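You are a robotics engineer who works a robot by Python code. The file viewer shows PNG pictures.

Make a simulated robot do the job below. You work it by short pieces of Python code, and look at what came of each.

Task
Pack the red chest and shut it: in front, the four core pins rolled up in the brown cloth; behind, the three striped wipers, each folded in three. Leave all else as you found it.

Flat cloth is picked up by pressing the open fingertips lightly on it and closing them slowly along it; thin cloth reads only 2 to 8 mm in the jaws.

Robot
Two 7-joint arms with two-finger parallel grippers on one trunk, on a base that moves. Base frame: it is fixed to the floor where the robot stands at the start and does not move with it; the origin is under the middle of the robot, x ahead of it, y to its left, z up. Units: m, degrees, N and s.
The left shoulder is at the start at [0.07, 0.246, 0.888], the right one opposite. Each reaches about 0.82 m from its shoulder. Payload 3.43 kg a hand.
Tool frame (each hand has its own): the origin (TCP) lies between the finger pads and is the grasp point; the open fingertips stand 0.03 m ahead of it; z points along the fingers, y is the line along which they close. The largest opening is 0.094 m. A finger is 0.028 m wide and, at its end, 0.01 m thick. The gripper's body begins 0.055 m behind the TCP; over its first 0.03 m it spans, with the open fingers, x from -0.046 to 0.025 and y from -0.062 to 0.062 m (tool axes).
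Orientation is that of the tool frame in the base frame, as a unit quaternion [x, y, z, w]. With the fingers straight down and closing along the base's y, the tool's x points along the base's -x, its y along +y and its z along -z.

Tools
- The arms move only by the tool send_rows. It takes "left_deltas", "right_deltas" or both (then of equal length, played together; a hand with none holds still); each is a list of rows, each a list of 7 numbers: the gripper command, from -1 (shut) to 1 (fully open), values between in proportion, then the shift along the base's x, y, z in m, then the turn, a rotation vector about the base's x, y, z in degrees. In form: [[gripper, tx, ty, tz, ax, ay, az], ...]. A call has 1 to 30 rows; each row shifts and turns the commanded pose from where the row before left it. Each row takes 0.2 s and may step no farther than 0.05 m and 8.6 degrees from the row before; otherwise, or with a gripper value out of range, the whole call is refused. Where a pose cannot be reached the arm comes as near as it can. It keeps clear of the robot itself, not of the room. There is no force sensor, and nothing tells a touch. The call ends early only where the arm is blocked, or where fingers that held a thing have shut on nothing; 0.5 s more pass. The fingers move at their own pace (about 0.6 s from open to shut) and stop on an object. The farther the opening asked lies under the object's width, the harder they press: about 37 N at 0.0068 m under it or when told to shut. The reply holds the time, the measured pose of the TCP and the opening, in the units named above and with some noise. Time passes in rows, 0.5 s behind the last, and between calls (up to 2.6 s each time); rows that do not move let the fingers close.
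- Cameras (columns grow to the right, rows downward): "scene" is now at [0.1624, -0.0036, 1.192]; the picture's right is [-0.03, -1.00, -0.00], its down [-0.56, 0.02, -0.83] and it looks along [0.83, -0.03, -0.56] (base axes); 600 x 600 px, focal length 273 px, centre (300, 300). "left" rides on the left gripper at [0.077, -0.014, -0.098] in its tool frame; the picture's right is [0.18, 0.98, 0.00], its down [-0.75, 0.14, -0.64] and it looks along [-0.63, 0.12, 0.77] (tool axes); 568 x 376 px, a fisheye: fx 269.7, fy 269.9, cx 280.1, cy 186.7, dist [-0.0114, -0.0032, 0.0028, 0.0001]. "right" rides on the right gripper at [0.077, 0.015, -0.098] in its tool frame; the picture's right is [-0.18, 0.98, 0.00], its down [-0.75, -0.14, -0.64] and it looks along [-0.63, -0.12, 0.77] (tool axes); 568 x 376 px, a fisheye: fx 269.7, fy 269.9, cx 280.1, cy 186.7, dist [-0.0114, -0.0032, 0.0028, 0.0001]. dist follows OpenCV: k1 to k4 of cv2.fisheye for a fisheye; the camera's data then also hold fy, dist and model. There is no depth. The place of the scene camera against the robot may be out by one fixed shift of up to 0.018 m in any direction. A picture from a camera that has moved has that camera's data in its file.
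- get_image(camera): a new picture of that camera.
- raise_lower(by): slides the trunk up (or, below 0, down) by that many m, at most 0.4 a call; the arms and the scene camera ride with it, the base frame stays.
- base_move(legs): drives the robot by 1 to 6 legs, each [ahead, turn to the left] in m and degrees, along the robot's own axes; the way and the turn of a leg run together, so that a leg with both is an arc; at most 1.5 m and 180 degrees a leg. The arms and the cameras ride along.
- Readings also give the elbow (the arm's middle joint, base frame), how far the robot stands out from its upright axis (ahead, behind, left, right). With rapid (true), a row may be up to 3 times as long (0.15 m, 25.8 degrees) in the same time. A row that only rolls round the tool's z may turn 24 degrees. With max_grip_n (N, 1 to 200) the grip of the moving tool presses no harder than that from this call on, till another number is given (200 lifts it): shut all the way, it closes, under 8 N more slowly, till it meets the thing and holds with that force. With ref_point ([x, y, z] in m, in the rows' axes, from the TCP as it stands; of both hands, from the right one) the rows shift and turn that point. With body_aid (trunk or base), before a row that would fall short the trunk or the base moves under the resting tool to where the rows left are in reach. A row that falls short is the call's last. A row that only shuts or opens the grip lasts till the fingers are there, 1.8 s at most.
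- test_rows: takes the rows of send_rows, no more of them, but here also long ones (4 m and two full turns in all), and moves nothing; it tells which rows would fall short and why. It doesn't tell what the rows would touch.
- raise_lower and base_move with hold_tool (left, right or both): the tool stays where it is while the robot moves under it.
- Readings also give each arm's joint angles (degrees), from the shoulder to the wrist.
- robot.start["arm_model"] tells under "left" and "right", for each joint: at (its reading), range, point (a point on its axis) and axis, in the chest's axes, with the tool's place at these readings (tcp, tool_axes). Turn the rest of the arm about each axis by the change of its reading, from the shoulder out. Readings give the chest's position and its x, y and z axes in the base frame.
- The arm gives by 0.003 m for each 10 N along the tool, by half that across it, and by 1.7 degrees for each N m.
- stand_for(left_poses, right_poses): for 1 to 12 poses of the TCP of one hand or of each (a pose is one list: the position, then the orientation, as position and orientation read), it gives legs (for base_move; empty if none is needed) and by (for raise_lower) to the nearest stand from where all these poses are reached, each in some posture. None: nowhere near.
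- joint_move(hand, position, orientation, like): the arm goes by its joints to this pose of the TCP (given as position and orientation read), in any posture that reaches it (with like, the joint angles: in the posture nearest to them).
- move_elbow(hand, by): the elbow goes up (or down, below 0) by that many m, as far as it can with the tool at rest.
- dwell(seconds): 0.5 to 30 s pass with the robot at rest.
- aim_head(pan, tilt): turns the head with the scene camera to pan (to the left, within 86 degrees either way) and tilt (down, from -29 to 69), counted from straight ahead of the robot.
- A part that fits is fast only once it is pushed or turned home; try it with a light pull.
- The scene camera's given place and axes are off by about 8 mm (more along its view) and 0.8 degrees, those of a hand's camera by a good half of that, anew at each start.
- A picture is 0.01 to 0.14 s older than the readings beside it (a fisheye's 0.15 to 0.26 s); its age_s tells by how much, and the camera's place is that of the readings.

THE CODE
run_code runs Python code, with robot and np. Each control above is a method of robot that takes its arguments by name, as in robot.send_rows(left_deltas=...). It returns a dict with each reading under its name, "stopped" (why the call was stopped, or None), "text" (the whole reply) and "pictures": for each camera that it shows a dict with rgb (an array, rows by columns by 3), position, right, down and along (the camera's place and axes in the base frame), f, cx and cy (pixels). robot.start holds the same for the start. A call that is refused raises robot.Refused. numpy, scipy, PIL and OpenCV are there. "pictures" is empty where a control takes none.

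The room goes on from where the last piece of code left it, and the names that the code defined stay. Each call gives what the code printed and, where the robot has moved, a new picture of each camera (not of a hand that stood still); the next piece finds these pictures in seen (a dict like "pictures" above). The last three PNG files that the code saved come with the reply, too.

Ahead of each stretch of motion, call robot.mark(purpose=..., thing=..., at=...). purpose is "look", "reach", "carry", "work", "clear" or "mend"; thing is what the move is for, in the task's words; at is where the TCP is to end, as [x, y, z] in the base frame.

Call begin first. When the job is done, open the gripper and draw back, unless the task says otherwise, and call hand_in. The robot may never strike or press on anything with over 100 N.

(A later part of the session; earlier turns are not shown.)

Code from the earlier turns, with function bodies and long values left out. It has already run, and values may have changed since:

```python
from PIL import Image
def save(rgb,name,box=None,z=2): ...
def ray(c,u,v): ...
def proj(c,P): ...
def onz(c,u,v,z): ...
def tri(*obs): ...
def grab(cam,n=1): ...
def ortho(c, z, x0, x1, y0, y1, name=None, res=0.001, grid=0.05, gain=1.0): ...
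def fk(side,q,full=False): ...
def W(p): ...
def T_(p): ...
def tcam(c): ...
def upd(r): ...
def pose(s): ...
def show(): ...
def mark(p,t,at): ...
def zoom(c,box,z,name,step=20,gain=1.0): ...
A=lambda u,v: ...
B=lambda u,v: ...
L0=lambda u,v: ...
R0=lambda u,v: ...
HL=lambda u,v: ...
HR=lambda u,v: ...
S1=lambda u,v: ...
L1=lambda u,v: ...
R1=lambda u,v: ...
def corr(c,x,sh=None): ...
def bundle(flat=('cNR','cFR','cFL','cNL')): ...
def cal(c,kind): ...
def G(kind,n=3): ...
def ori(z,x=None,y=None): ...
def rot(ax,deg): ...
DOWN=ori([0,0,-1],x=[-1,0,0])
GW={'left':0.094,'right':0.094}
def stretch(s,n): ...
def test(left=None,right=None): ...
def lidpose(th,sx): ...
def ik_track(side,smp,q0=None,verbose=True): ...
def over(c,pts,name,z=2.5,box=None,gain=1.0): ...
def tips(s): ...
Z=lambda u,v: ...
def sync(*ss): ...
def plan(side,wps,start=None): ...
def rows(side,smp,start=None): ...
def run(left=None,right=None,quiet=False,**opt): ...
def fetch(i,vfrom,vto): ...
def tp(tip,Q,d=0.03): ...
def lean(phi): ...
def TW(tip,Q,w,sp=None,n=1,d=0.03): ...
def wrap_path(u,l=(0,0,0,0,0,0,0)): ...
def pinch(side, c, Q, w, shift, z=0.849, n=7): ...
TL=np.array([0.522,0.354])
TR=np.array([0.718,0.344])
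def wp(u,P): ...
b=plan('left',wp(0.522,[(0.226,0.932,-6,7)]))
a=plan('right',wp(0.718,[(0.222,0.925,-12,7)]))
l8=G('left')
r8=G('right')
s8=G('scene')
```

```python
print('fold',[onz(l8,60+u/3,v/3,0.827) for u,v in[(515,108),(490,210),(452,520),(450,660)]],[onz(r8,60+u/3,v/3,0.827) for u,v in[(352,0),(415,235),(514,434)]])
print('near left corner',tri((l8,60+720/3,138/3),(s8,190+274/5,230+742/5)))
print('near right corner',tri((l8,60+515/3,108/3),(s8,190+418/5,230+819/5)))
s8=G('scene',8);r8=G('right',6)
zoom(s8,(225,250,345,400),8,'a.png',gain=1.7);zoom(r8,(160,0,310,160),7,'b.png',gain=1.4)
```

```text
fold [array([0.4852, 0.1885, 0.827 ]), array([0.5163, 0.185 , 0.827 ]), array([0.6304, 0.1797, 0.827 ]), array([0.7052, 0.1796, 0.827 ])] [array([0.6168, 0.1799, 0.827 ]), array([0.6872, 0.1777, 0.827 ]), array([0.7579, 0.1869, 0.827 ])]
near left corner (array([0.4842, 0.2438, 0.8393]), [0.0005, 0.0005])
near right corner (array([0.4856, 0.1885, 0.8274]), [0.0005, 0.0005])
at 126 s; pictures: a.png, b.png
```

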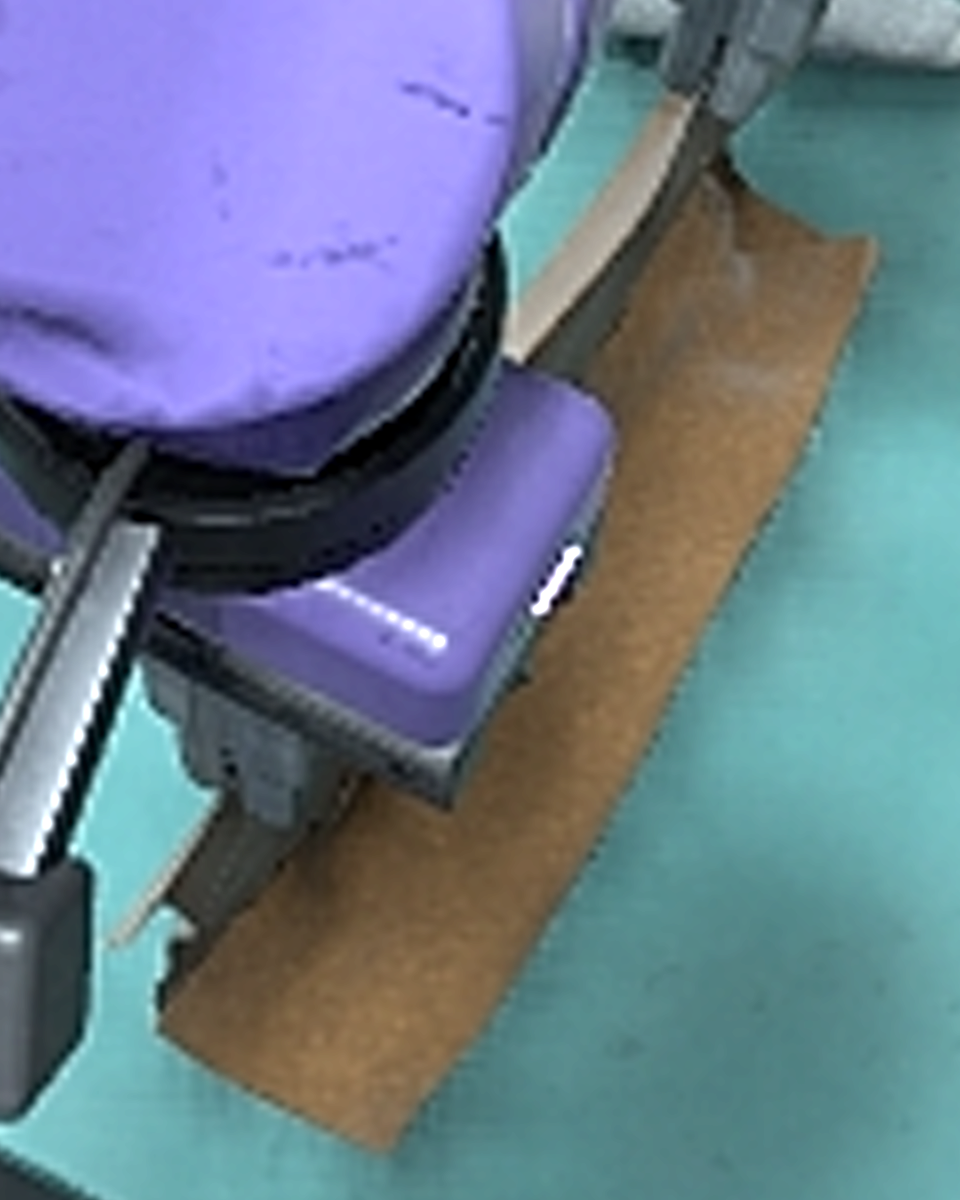

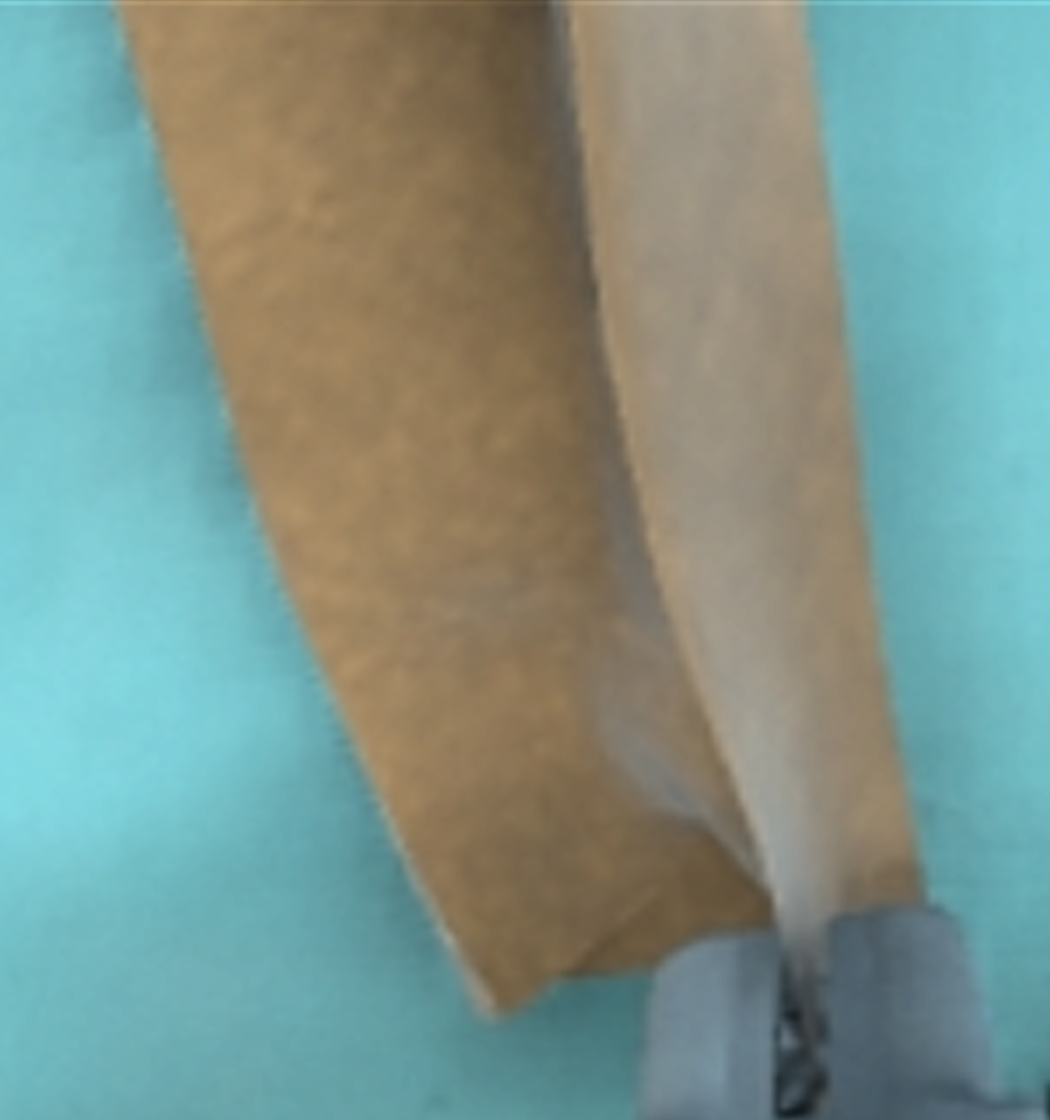

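```python
b=plan('left',wp(0.522,[(0.210,0.944,-7,4),(0.165,0.930,-9,4),(0.125,0.890,-12,4),(0.112,0.842,-15,4)]))
a=plan('right',wp(0.718,[(0.208,0.938,-14,4),(0.163,0.925,-20,4),(0.124,0.887,-27,4),(0.112,0.842,-35,4)]))
t=test(left=b,right=a)
if 'every row' in t['text']:
    mark('work','brown cloth',b[-1][0]);run(left=b,right=a)
    l8=G('left');r8=G('right');s8=G('scene')
    zoom(l8,(60,0,480,260),3,'a.png',gain=1.1);zoom(r8,(60,0,480,260),3,'b.png',gain=1.3)
```

```text
every row is in reach
left at [0.5224 0.1049 0.8711] err [0.0004 0.0006 0.0001] ang 0.3 w 0.002 q [140. -10.  66. 119. -34. -70.  95.]
right at [0.7178 0.0945 0.8674] err [-0.0002 -0.0003  0.0008] ang 0.1 w 0.002 q [ 91.  71.  80. 131. -79. -56. 102.]
at 132 s; pictures: scene, right, left, a.png, b.png
```

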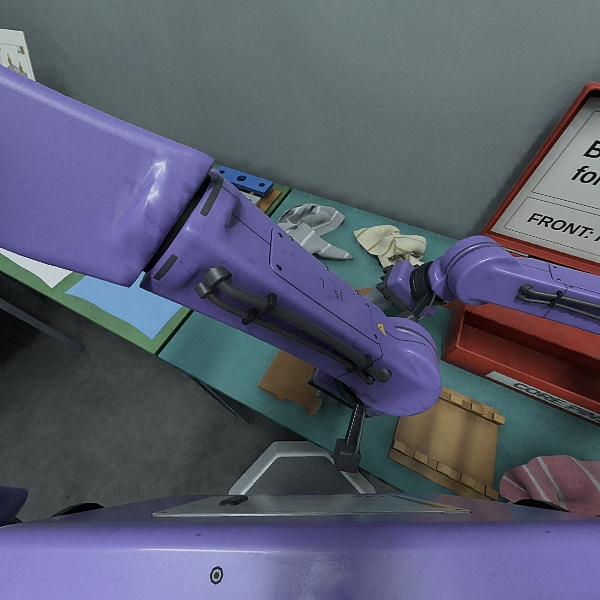

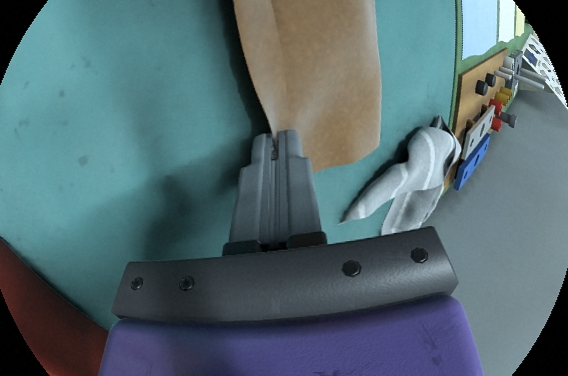

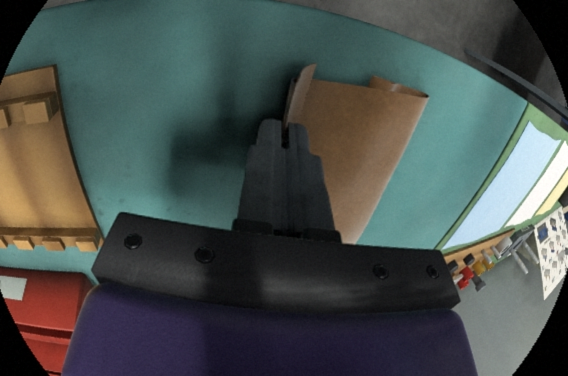

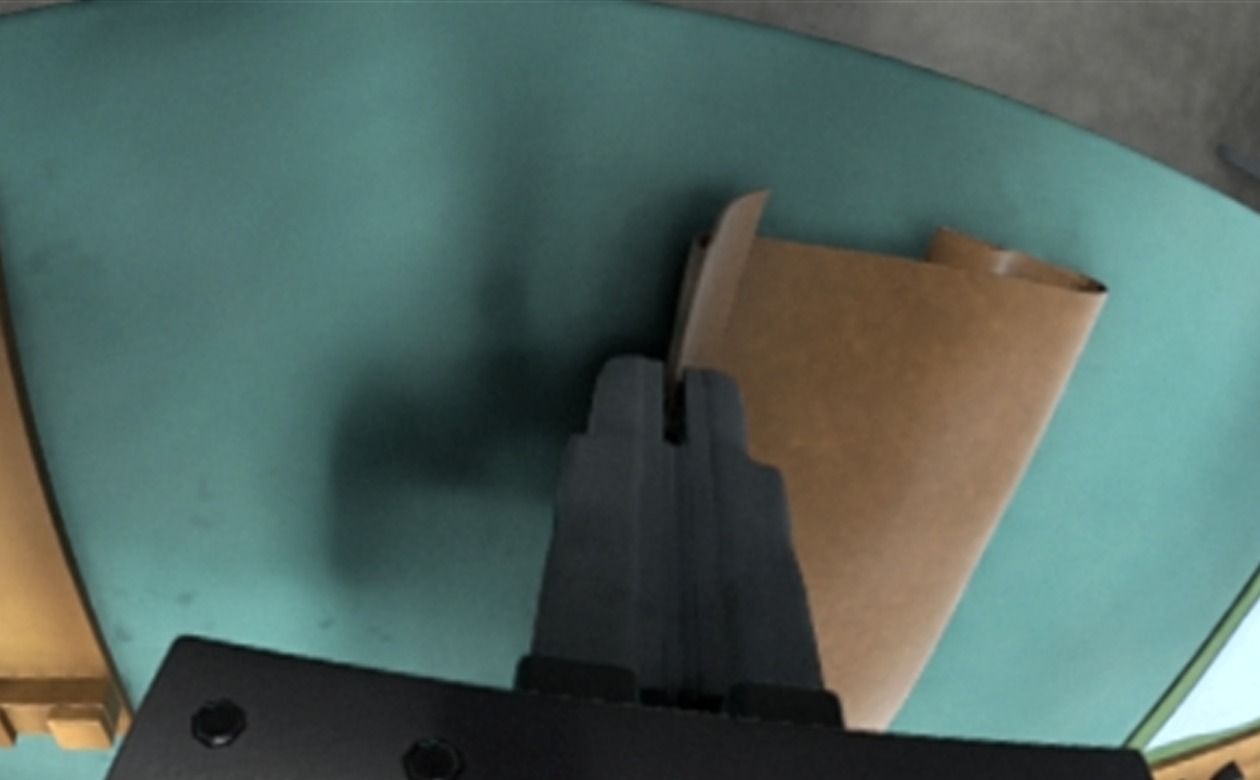

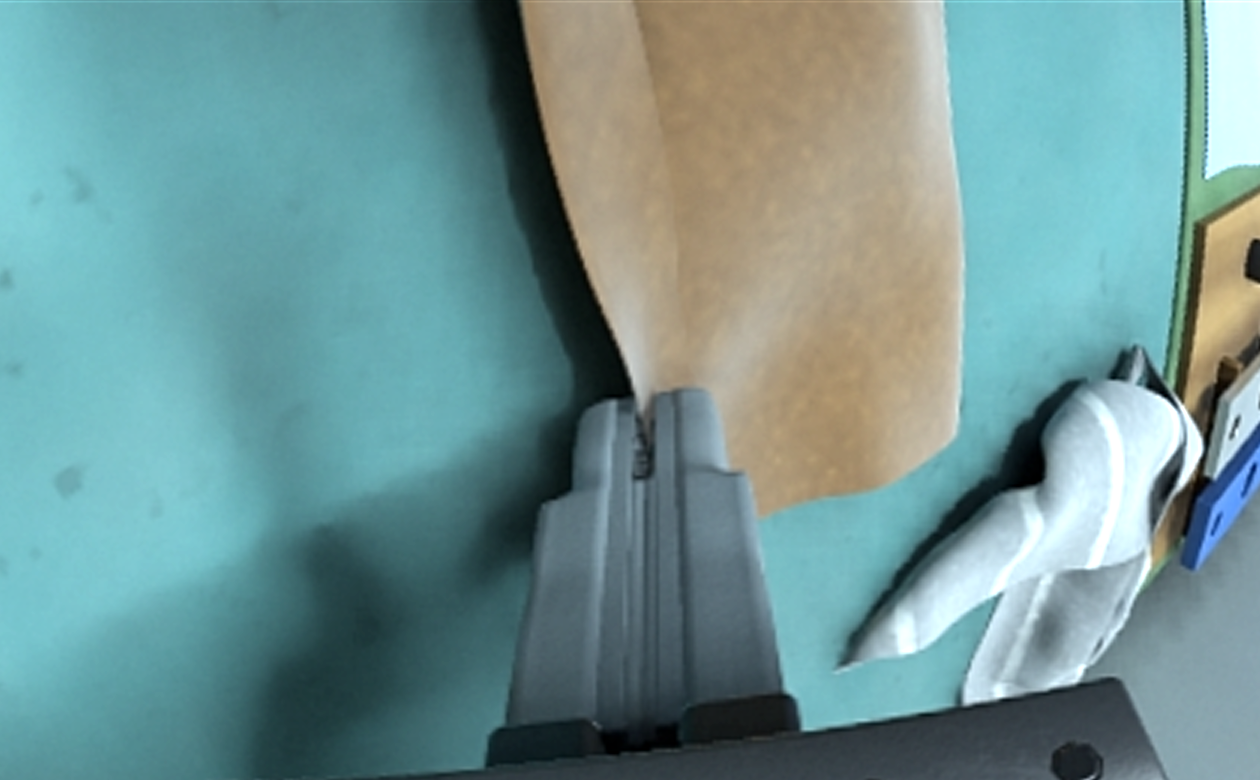

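```python
mark('clear','brown cloth',[0.54,0.40,1.02])
b=plan('left',[TW([0.522,0.112,0.842],lean(-15),0.024,None,2),TW([0.522,0.098,0.845],lean(-15),0.03,None,2),TW([0.522,0.098,0.88],lean(-12),0.03,0.018),TW([0.53,0.20,0.94],lean(0),0.04,0.04),TW([0.55,0.40,0.99],lean(10),0.05,0.042)])
a=plan('right',[TW([0.718,0.112,0.842],lean(-35),0.024,None,2),TW([0.718,0.098,0.845],lean(-35),0.03,None,2),TW([0.718,0.085,0.88],lean(-30),0.03,0.018),TW([0.715,0.10,0.91],lean(-15),0.06,None,4),TW([0.625,0.185,0.91],DOWN,0.08,0.025)])
t=test(left=b,right=a)
if 'every row' in t['text']:
    run(left=b,right=a)
    l9=G('left');r9=G('right');s9=G('scene')
    ims=[ortho(c,0.830,0.46,0.78,0.06,0.26,None,res=0.0004,grid=0.02,gain=g) for c,g in((l9,1.1),(s9,1.5),(r9,1.2))]
    Image.fromarray(np.hstack(ims)).save('a.png')
```

```text
every row is in reach
left at [0.5494 0.4059 1.0197] err [-0.0006  0.0007  0.0002] ang 0.2 w 0.0502 q [ 141.   57.   56.  114.  -21. -104.   54.]
right at [0.6248 0.1846 0.9404] err [-0.0002 -0.0004  0.0004] ang 0.3 w 0.0801 q [113.  25.  79. 112. -41. -98. 141.]
at 136 s; pictures: scene, right, left, a.png
```

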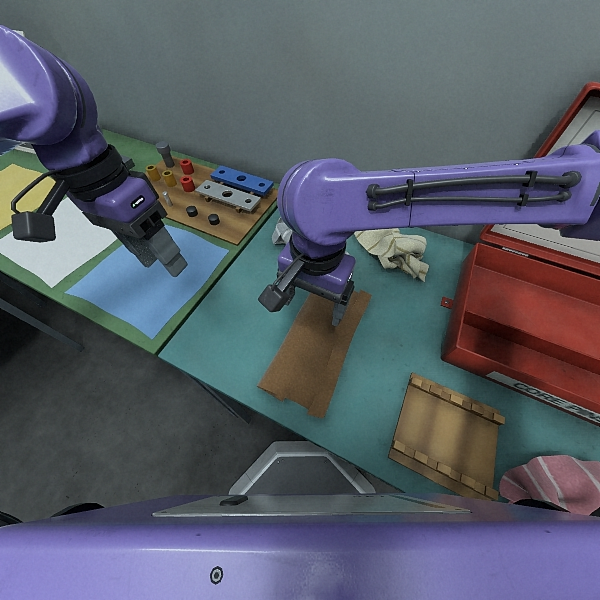

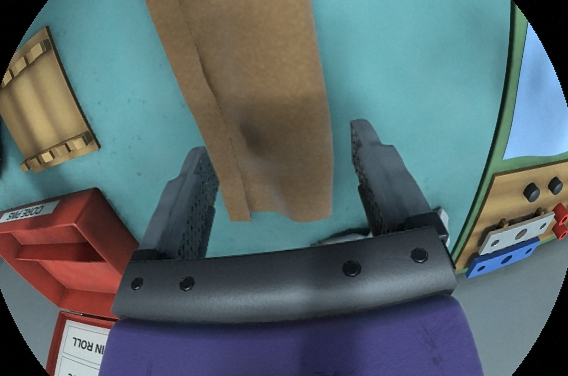

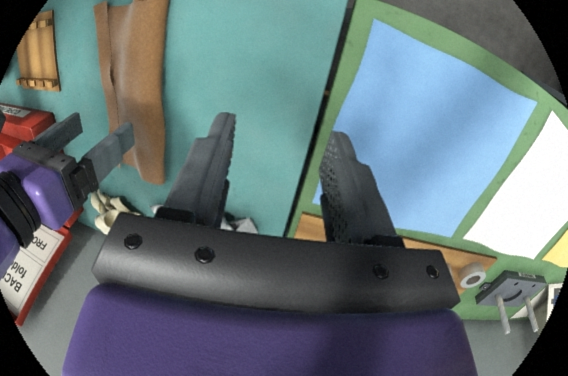

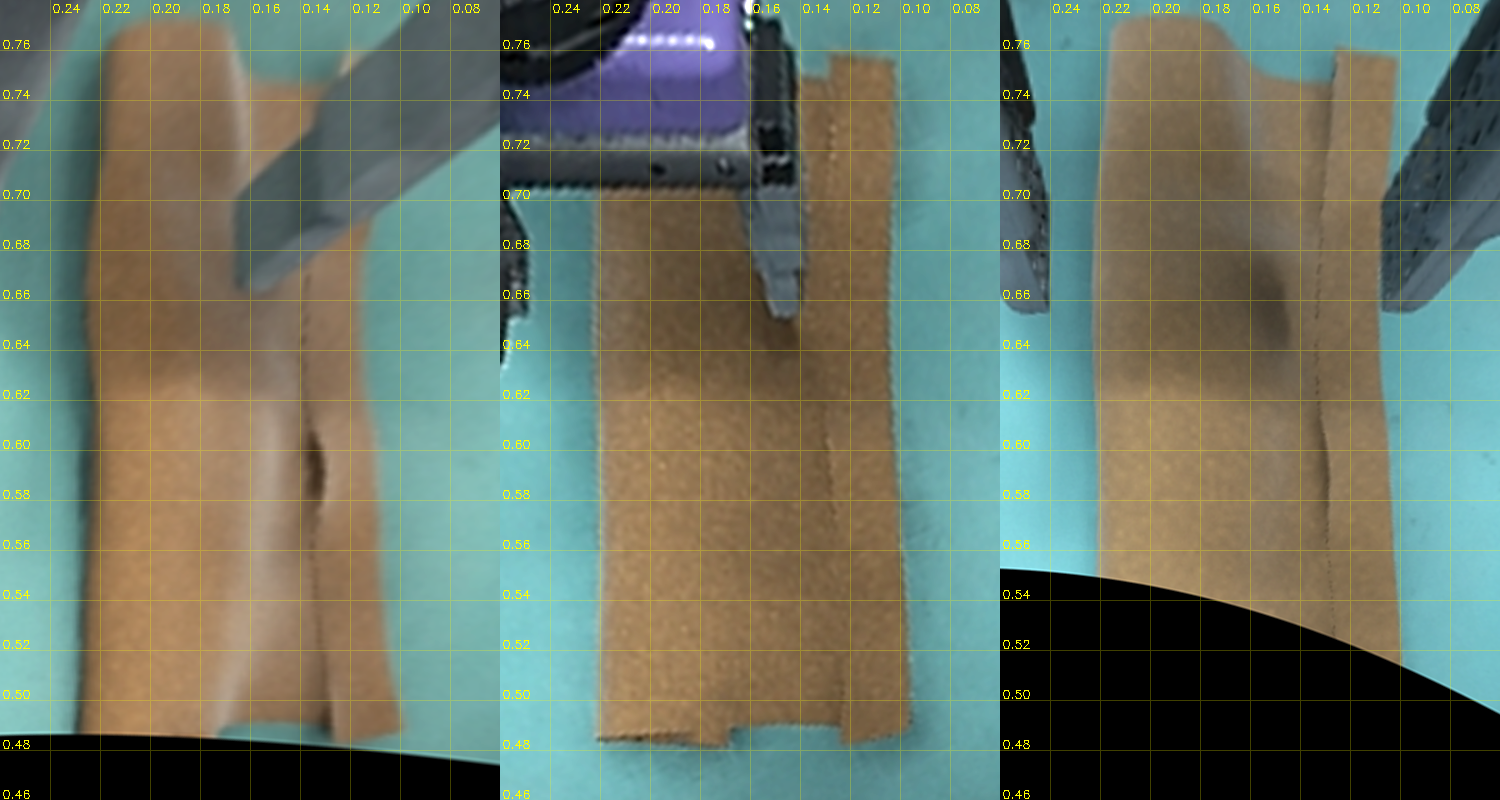

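```python
mark('reach','pin roll',[0.618,0.191,0.8525])
run(right=plan('right',[([0.618,0.191,0.88],DOWN,0.082,0.02),([0.618,0.191,0.8525],DOWN,0.082,0.008),([0.618,0.193,0.8525],DOWN,0.045,None,6),(None,None,0.0,None,3),(None,None,0,None,1)]),max_grip_n=22)
l9=G('left');r9=G('right');s9=G('scene')
zoom(r9,(100,0,460,260),3.5,'a.png',gain=1.2);zoom(l9,(40,0,240,220),5,'b.png',gain=1.2);zoom(s9,(230,260,400,440),6,'c.png',gain=1.5)
```

```text
right at [0.6185 0.193  0.8529] err [0.0005 0.     0.0004] ang 0.3 w 0.0493 q [102.  22.  74. 112. -56. -90. 141.]
at 142 s; pictures: scene, right, a.png, b.png, c.png
```

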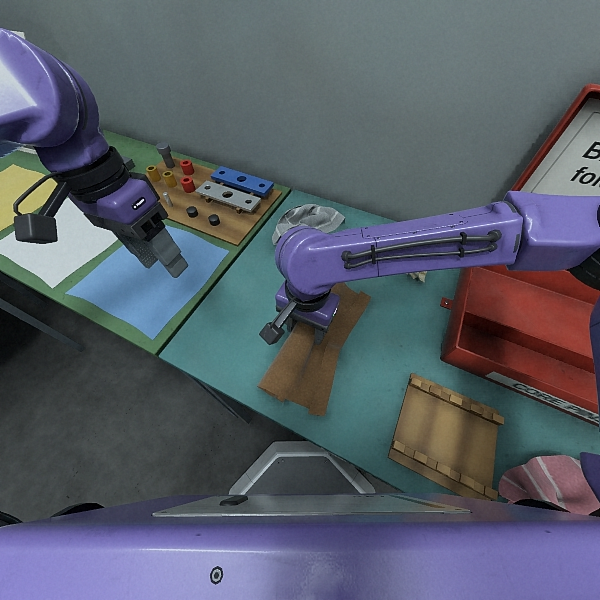

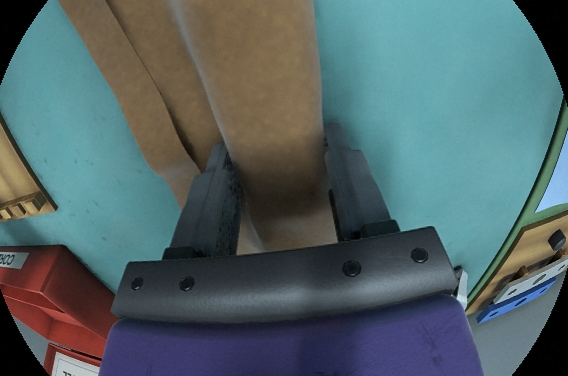

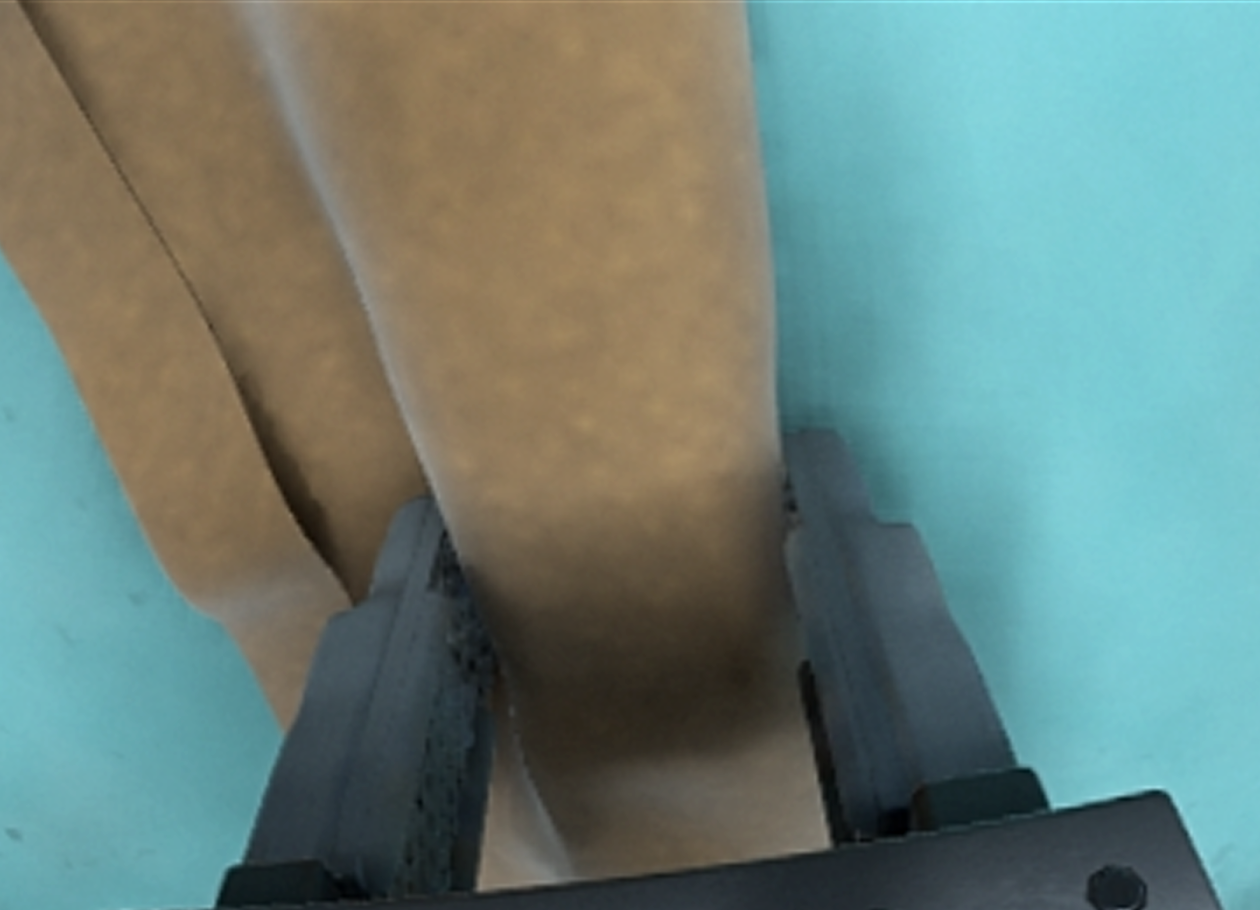

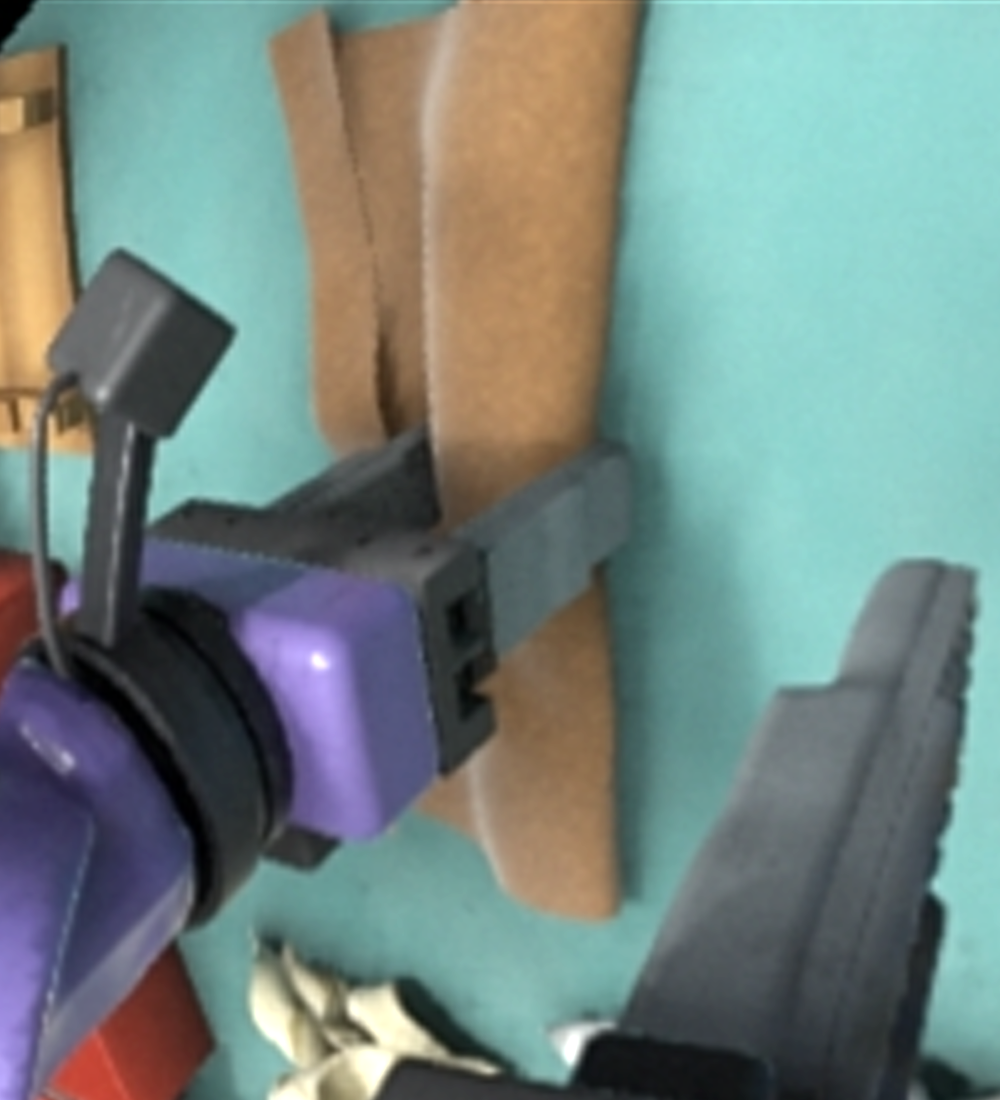

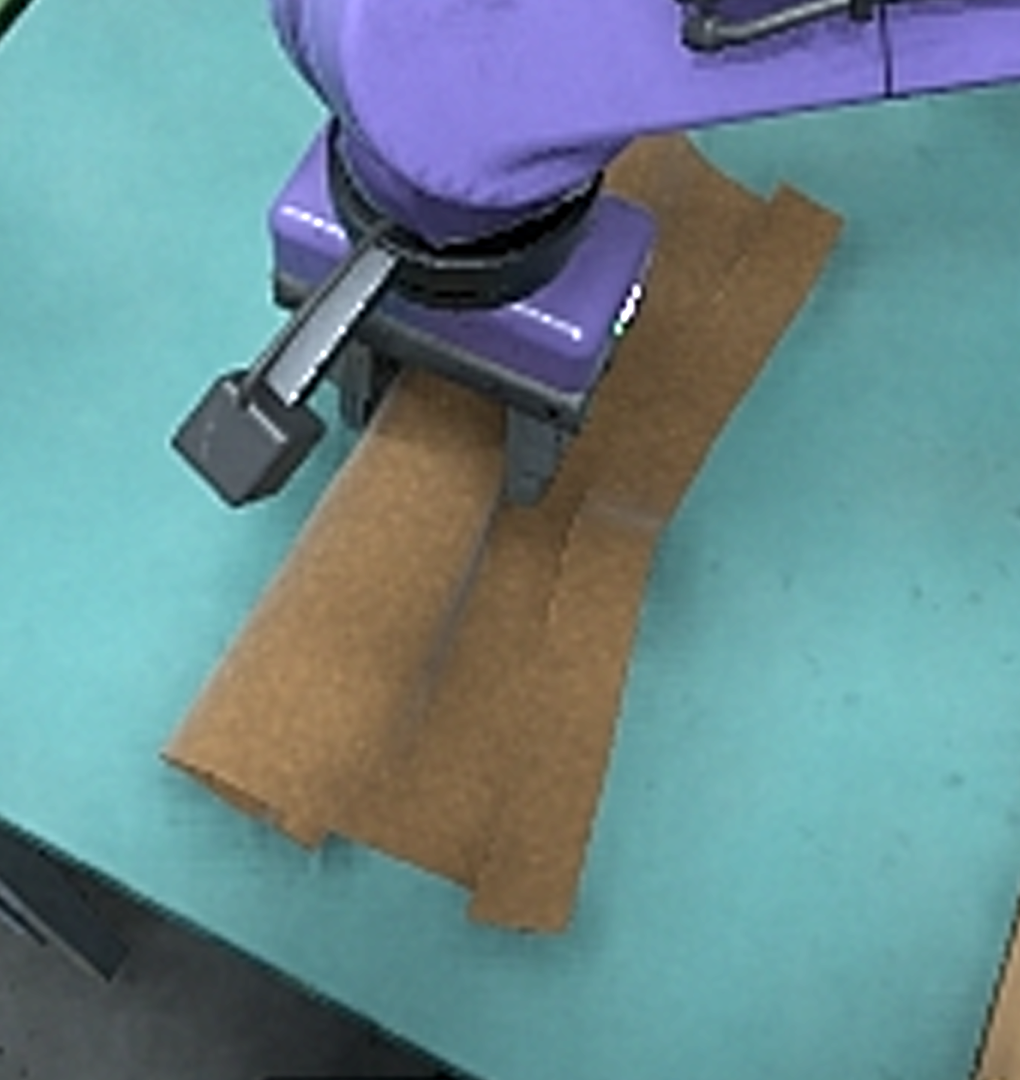

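```python
mark('carry','pin roll',[0.72,-0.244,0.86])
run(right=plan('right',[([0.618,0.193,0.865],DOWN,0,0.005),([0.618,0.180,0.91],DOWN,0,0.012),([0.618,0.14,0.985],rot('z',15)@DOWN,0,0.018)]))
l9=G('left');r9=G('right');s9=G('scene')
zoom(r9,(100,0,460,260),3.5,'a.png',gain=1.2);zoom(l9,(0,0,240,240),4.5,'b.png',gain=1.2);zoom(s9,(230,200,430,420),5,'c.png',gain=1.5)
```

```text
STOPPED stopped in row 7 (right hand): the held thing left the tool; the commanded pose is now the measured one
time_s: 143.5
left_position: [0.4945, 0.4717, 1.0196]
left_orientation: [-0.061, 0.994, -0.088, 0.005]
left_gripper_width: 0.0502
left_joint angles: [140.8, 57.2, 55.7, 113.7, -20.8, -104.1, 53.6]
left_elbow: [0.159, 0.561, 1.194]
right_position: [0.5905, 0.2591, 0.9014]
right_orientation: [-0.065, 0.998, 0.001, 0.0]
right_gripper_width: 0.0104
right_joint angles: [108.7, 25.0, 77.1, 114.6, -48.1, -94.2, 141.3]
right_elbow: [0.732, -0.04, 1.149]
right joints allow a turn about the tool's z of: [100.0, -350.0]
trunk travel left (down, up): [-0.648, 0.192]
robot x, y, heading: [0.2633, 0.0562, 34.0]
stands out: [0.49, 0.27, 0.55, 0.41]
chest position: [0.2653, 0.0573, 1.0676]
chest axes: [[0.8279, 0.5609, -0.0003], [-0.5609, 0.8279, -0.0001], [0.0002, 0.0003, 1.0]]
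head pan, tilt: [0.0, 58.1]
stopped in row 7 (right hand): the held thing left the tool; the commanded pose is now the measured one
right at [0.6183 0.183  0.9014] err [ 0.0003  0.043  -0.0836] ang 14.7 w 0.0104 q [109.  25.  77. 115. -48. -94. 141.]
at 145 s; pictures: scene, right, a.png, b.png, c.png
```

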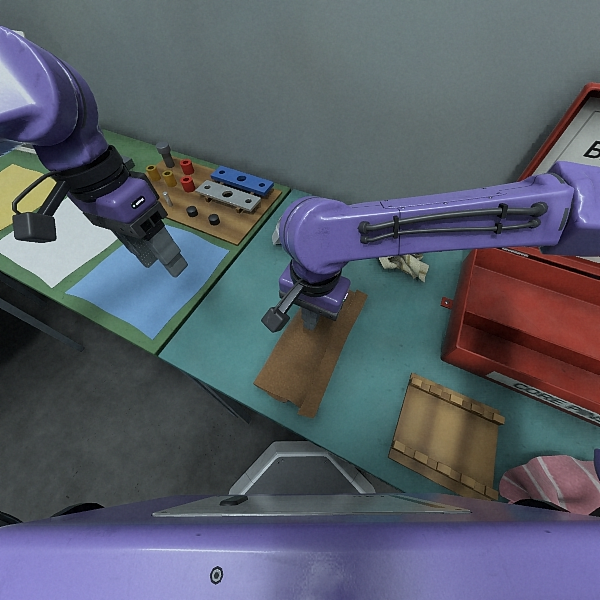

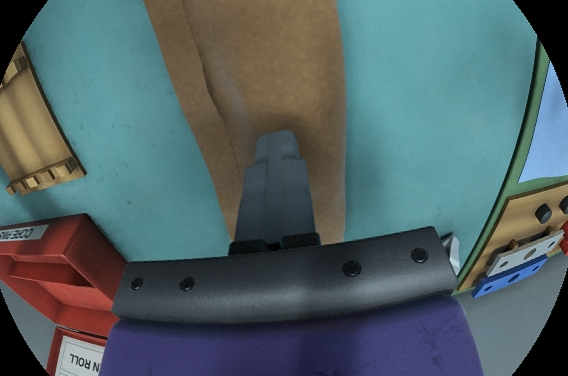

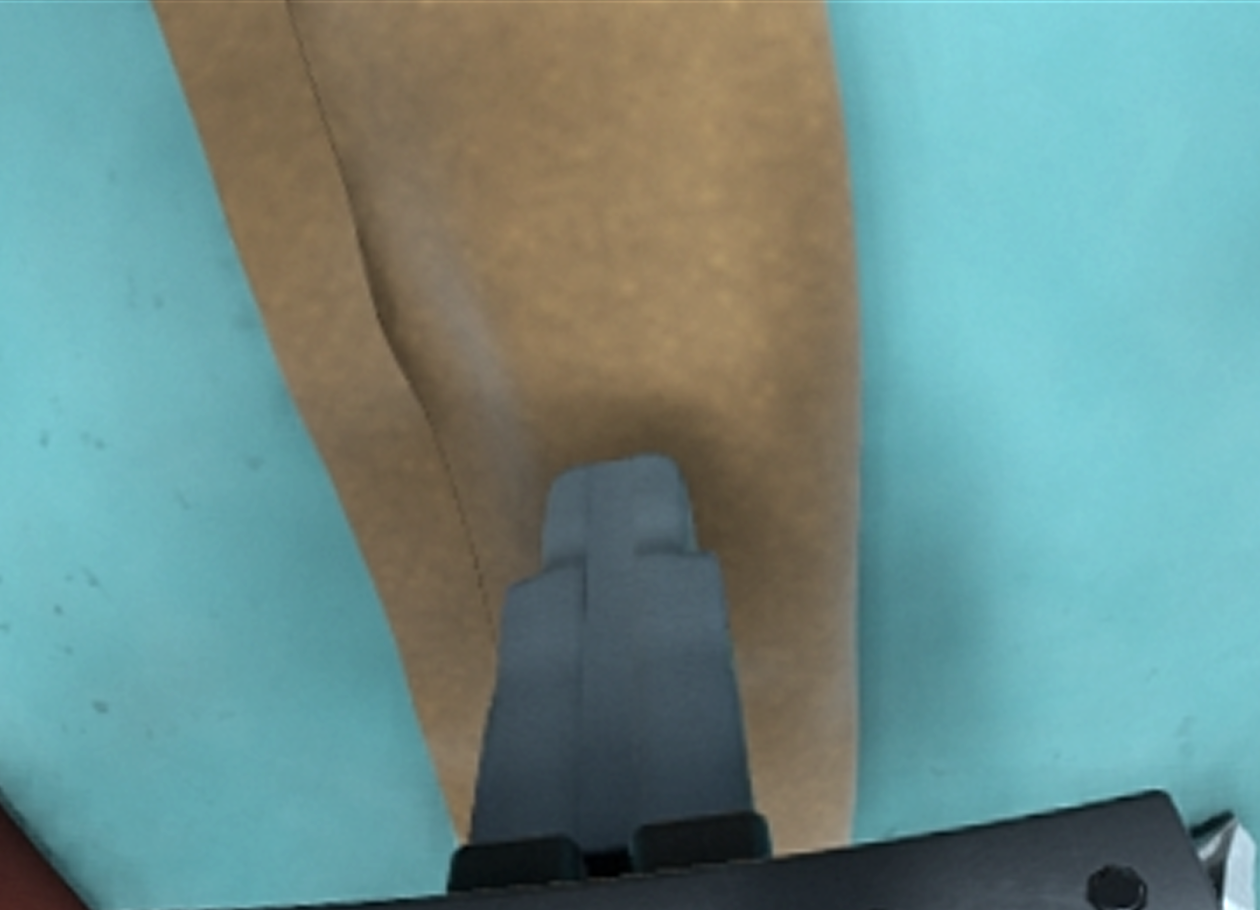

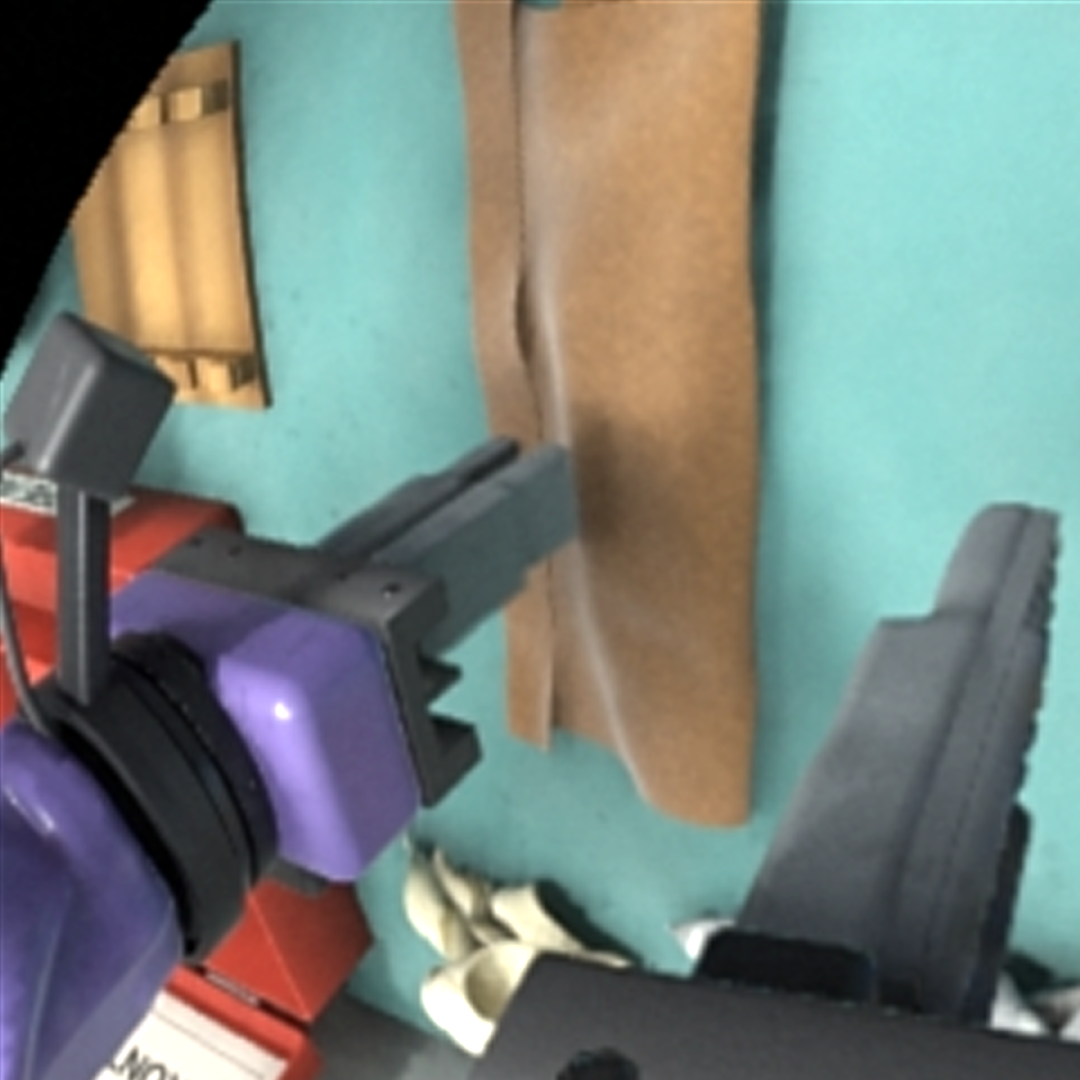

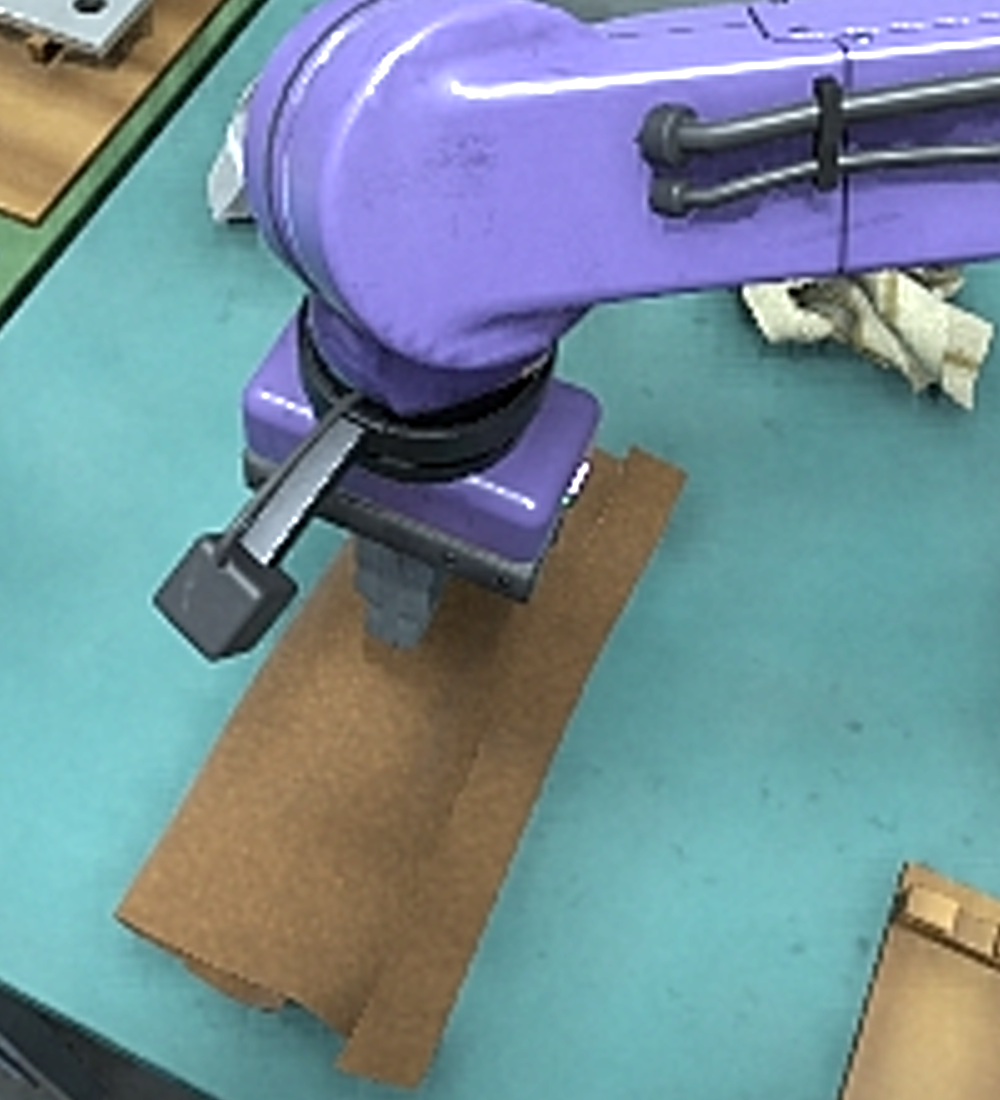

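```python
GW['right']=0.0
s9=G('scene',8)
ims=[ortho(c,0.828,0.46,0.79,0.07,0.27,None,res=0.0004,grid=0.02,gain=g) for c,g in((l9,1.1),(s9,1.5),(r9,1.2))]
Image.fromarray(np.hstack(ims)).save('a.png')
zoom(s9,(245,355,335,425),12,'b.png',gain=1.8)
```

```text
at 146 s; pictures: a.png, b.png
```

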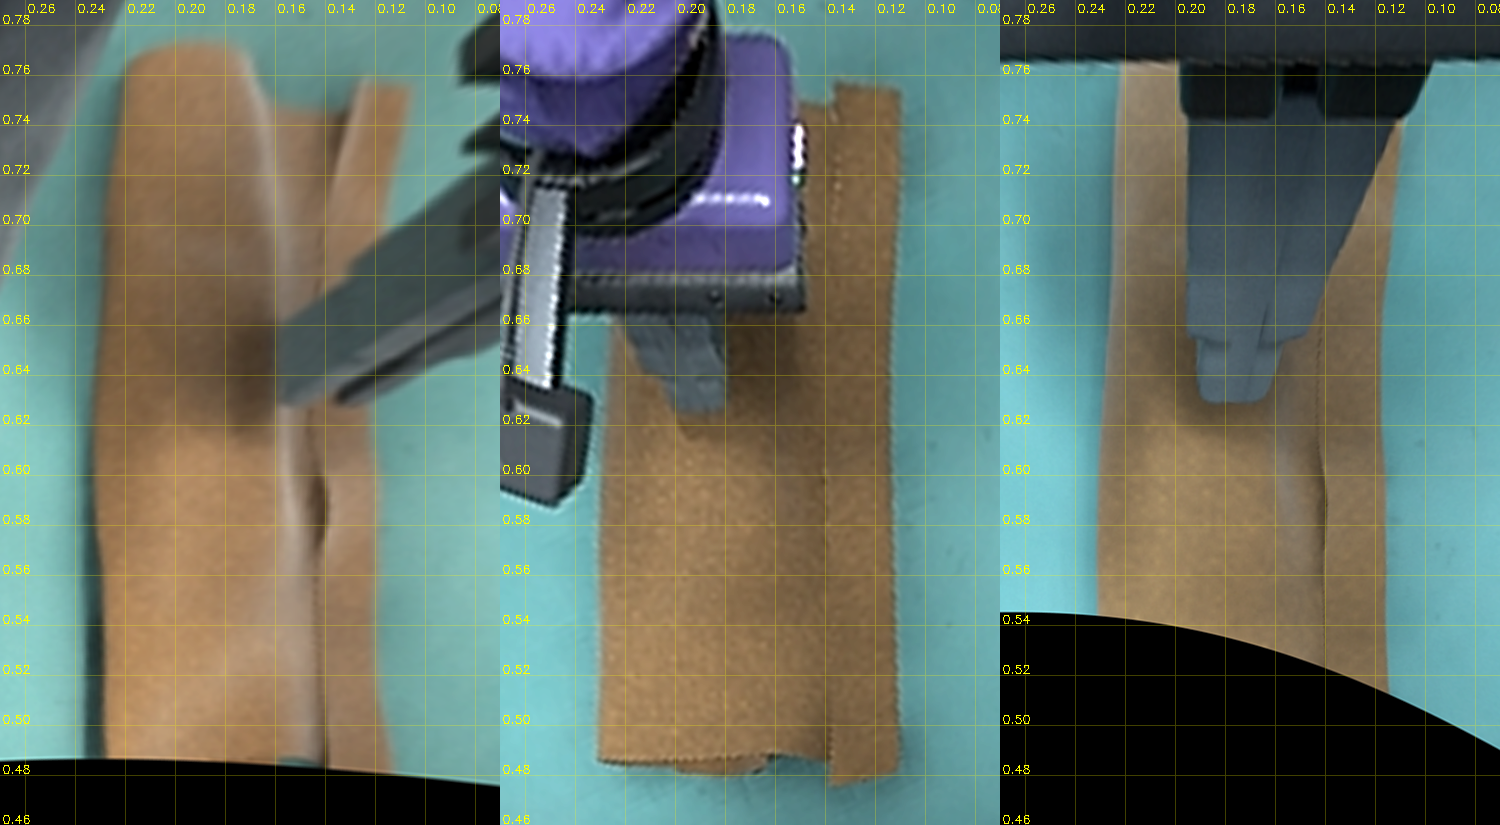

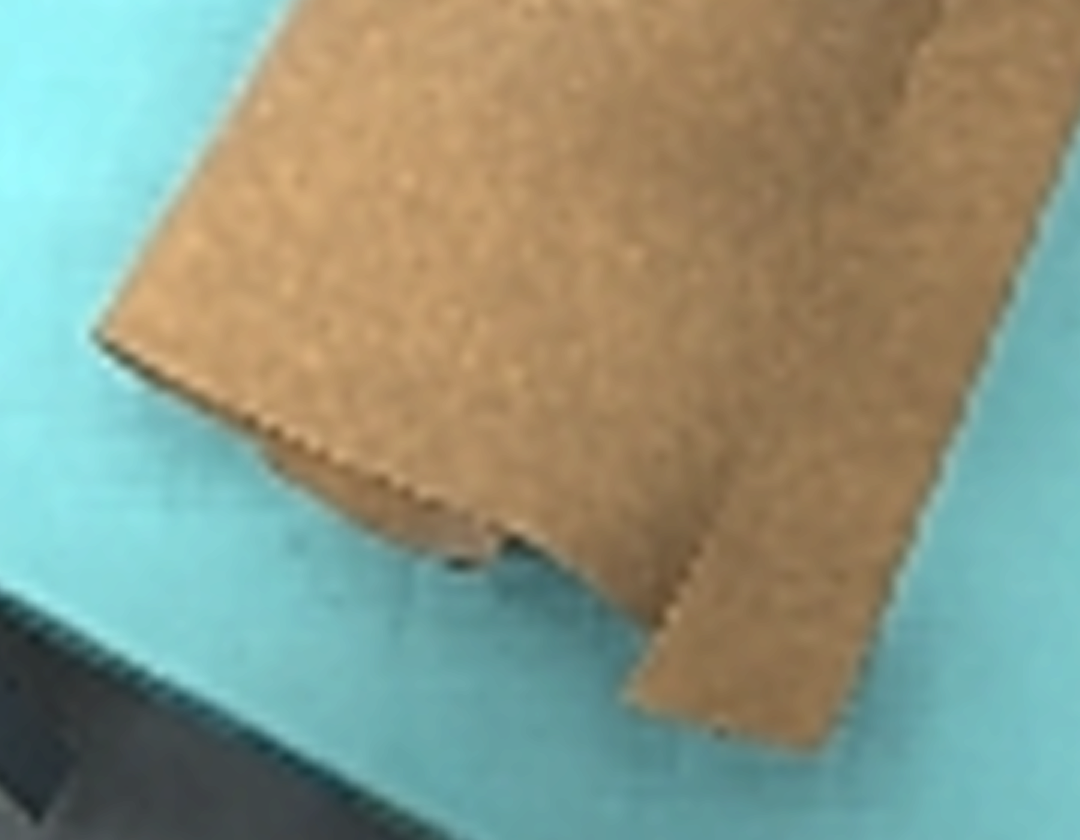

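```python
def yaw(a,Q=None): return rot('z',a)@(DOWN if Q is None else Q)
mark('mend','pin roll',[0.745,0.191,0.8505])
a=plan('right',[([0.66,0.186,0.925],yaw(60),0.04,None,7),([0.72,0.19,0.925],yaw(120),0.08,None,7),([0.745,0.191,0.895],yaw(180),0.08,None,8)])
b=plan('left',[([0.51,0.27,0.97],DOWN,0.08,None,12),([0.503,0.196,0.895],DOWN,0.08,None,10)])
t=test(left=b,right=a)
if 'every row' in t['text']:
    run(left=b,right=a)
    l9=G('left');r9=G('right');s9=G('scene')
    ims=[ortho(c,0.826,0.46,0.79,0.07,0.27,None,res=0.0004,grid=0.02,gain=g) for c,g in((l9,1.1),(s9,1.5),(r9,1.2))]
    Image.fromarray(np.hstack(ims)).save('a.png')
```

```text
every row is in reach
left at [0.5021 0.1965 0.8951] err [-0.0009  0.0005  0.0001] ang 0.3 w 0.0801 q [134.  25.  61. 136. -45. -69.  86.]
right at [0.7452 0.1897 0.8955] err [ 0.0002 -0.0013  0.0005] ang 0.3 w 0.0801 q [  72.   25.  114.   96.  -54. -136.  -37.]
at 151 s; pictures: scene, right, left, a.png
```

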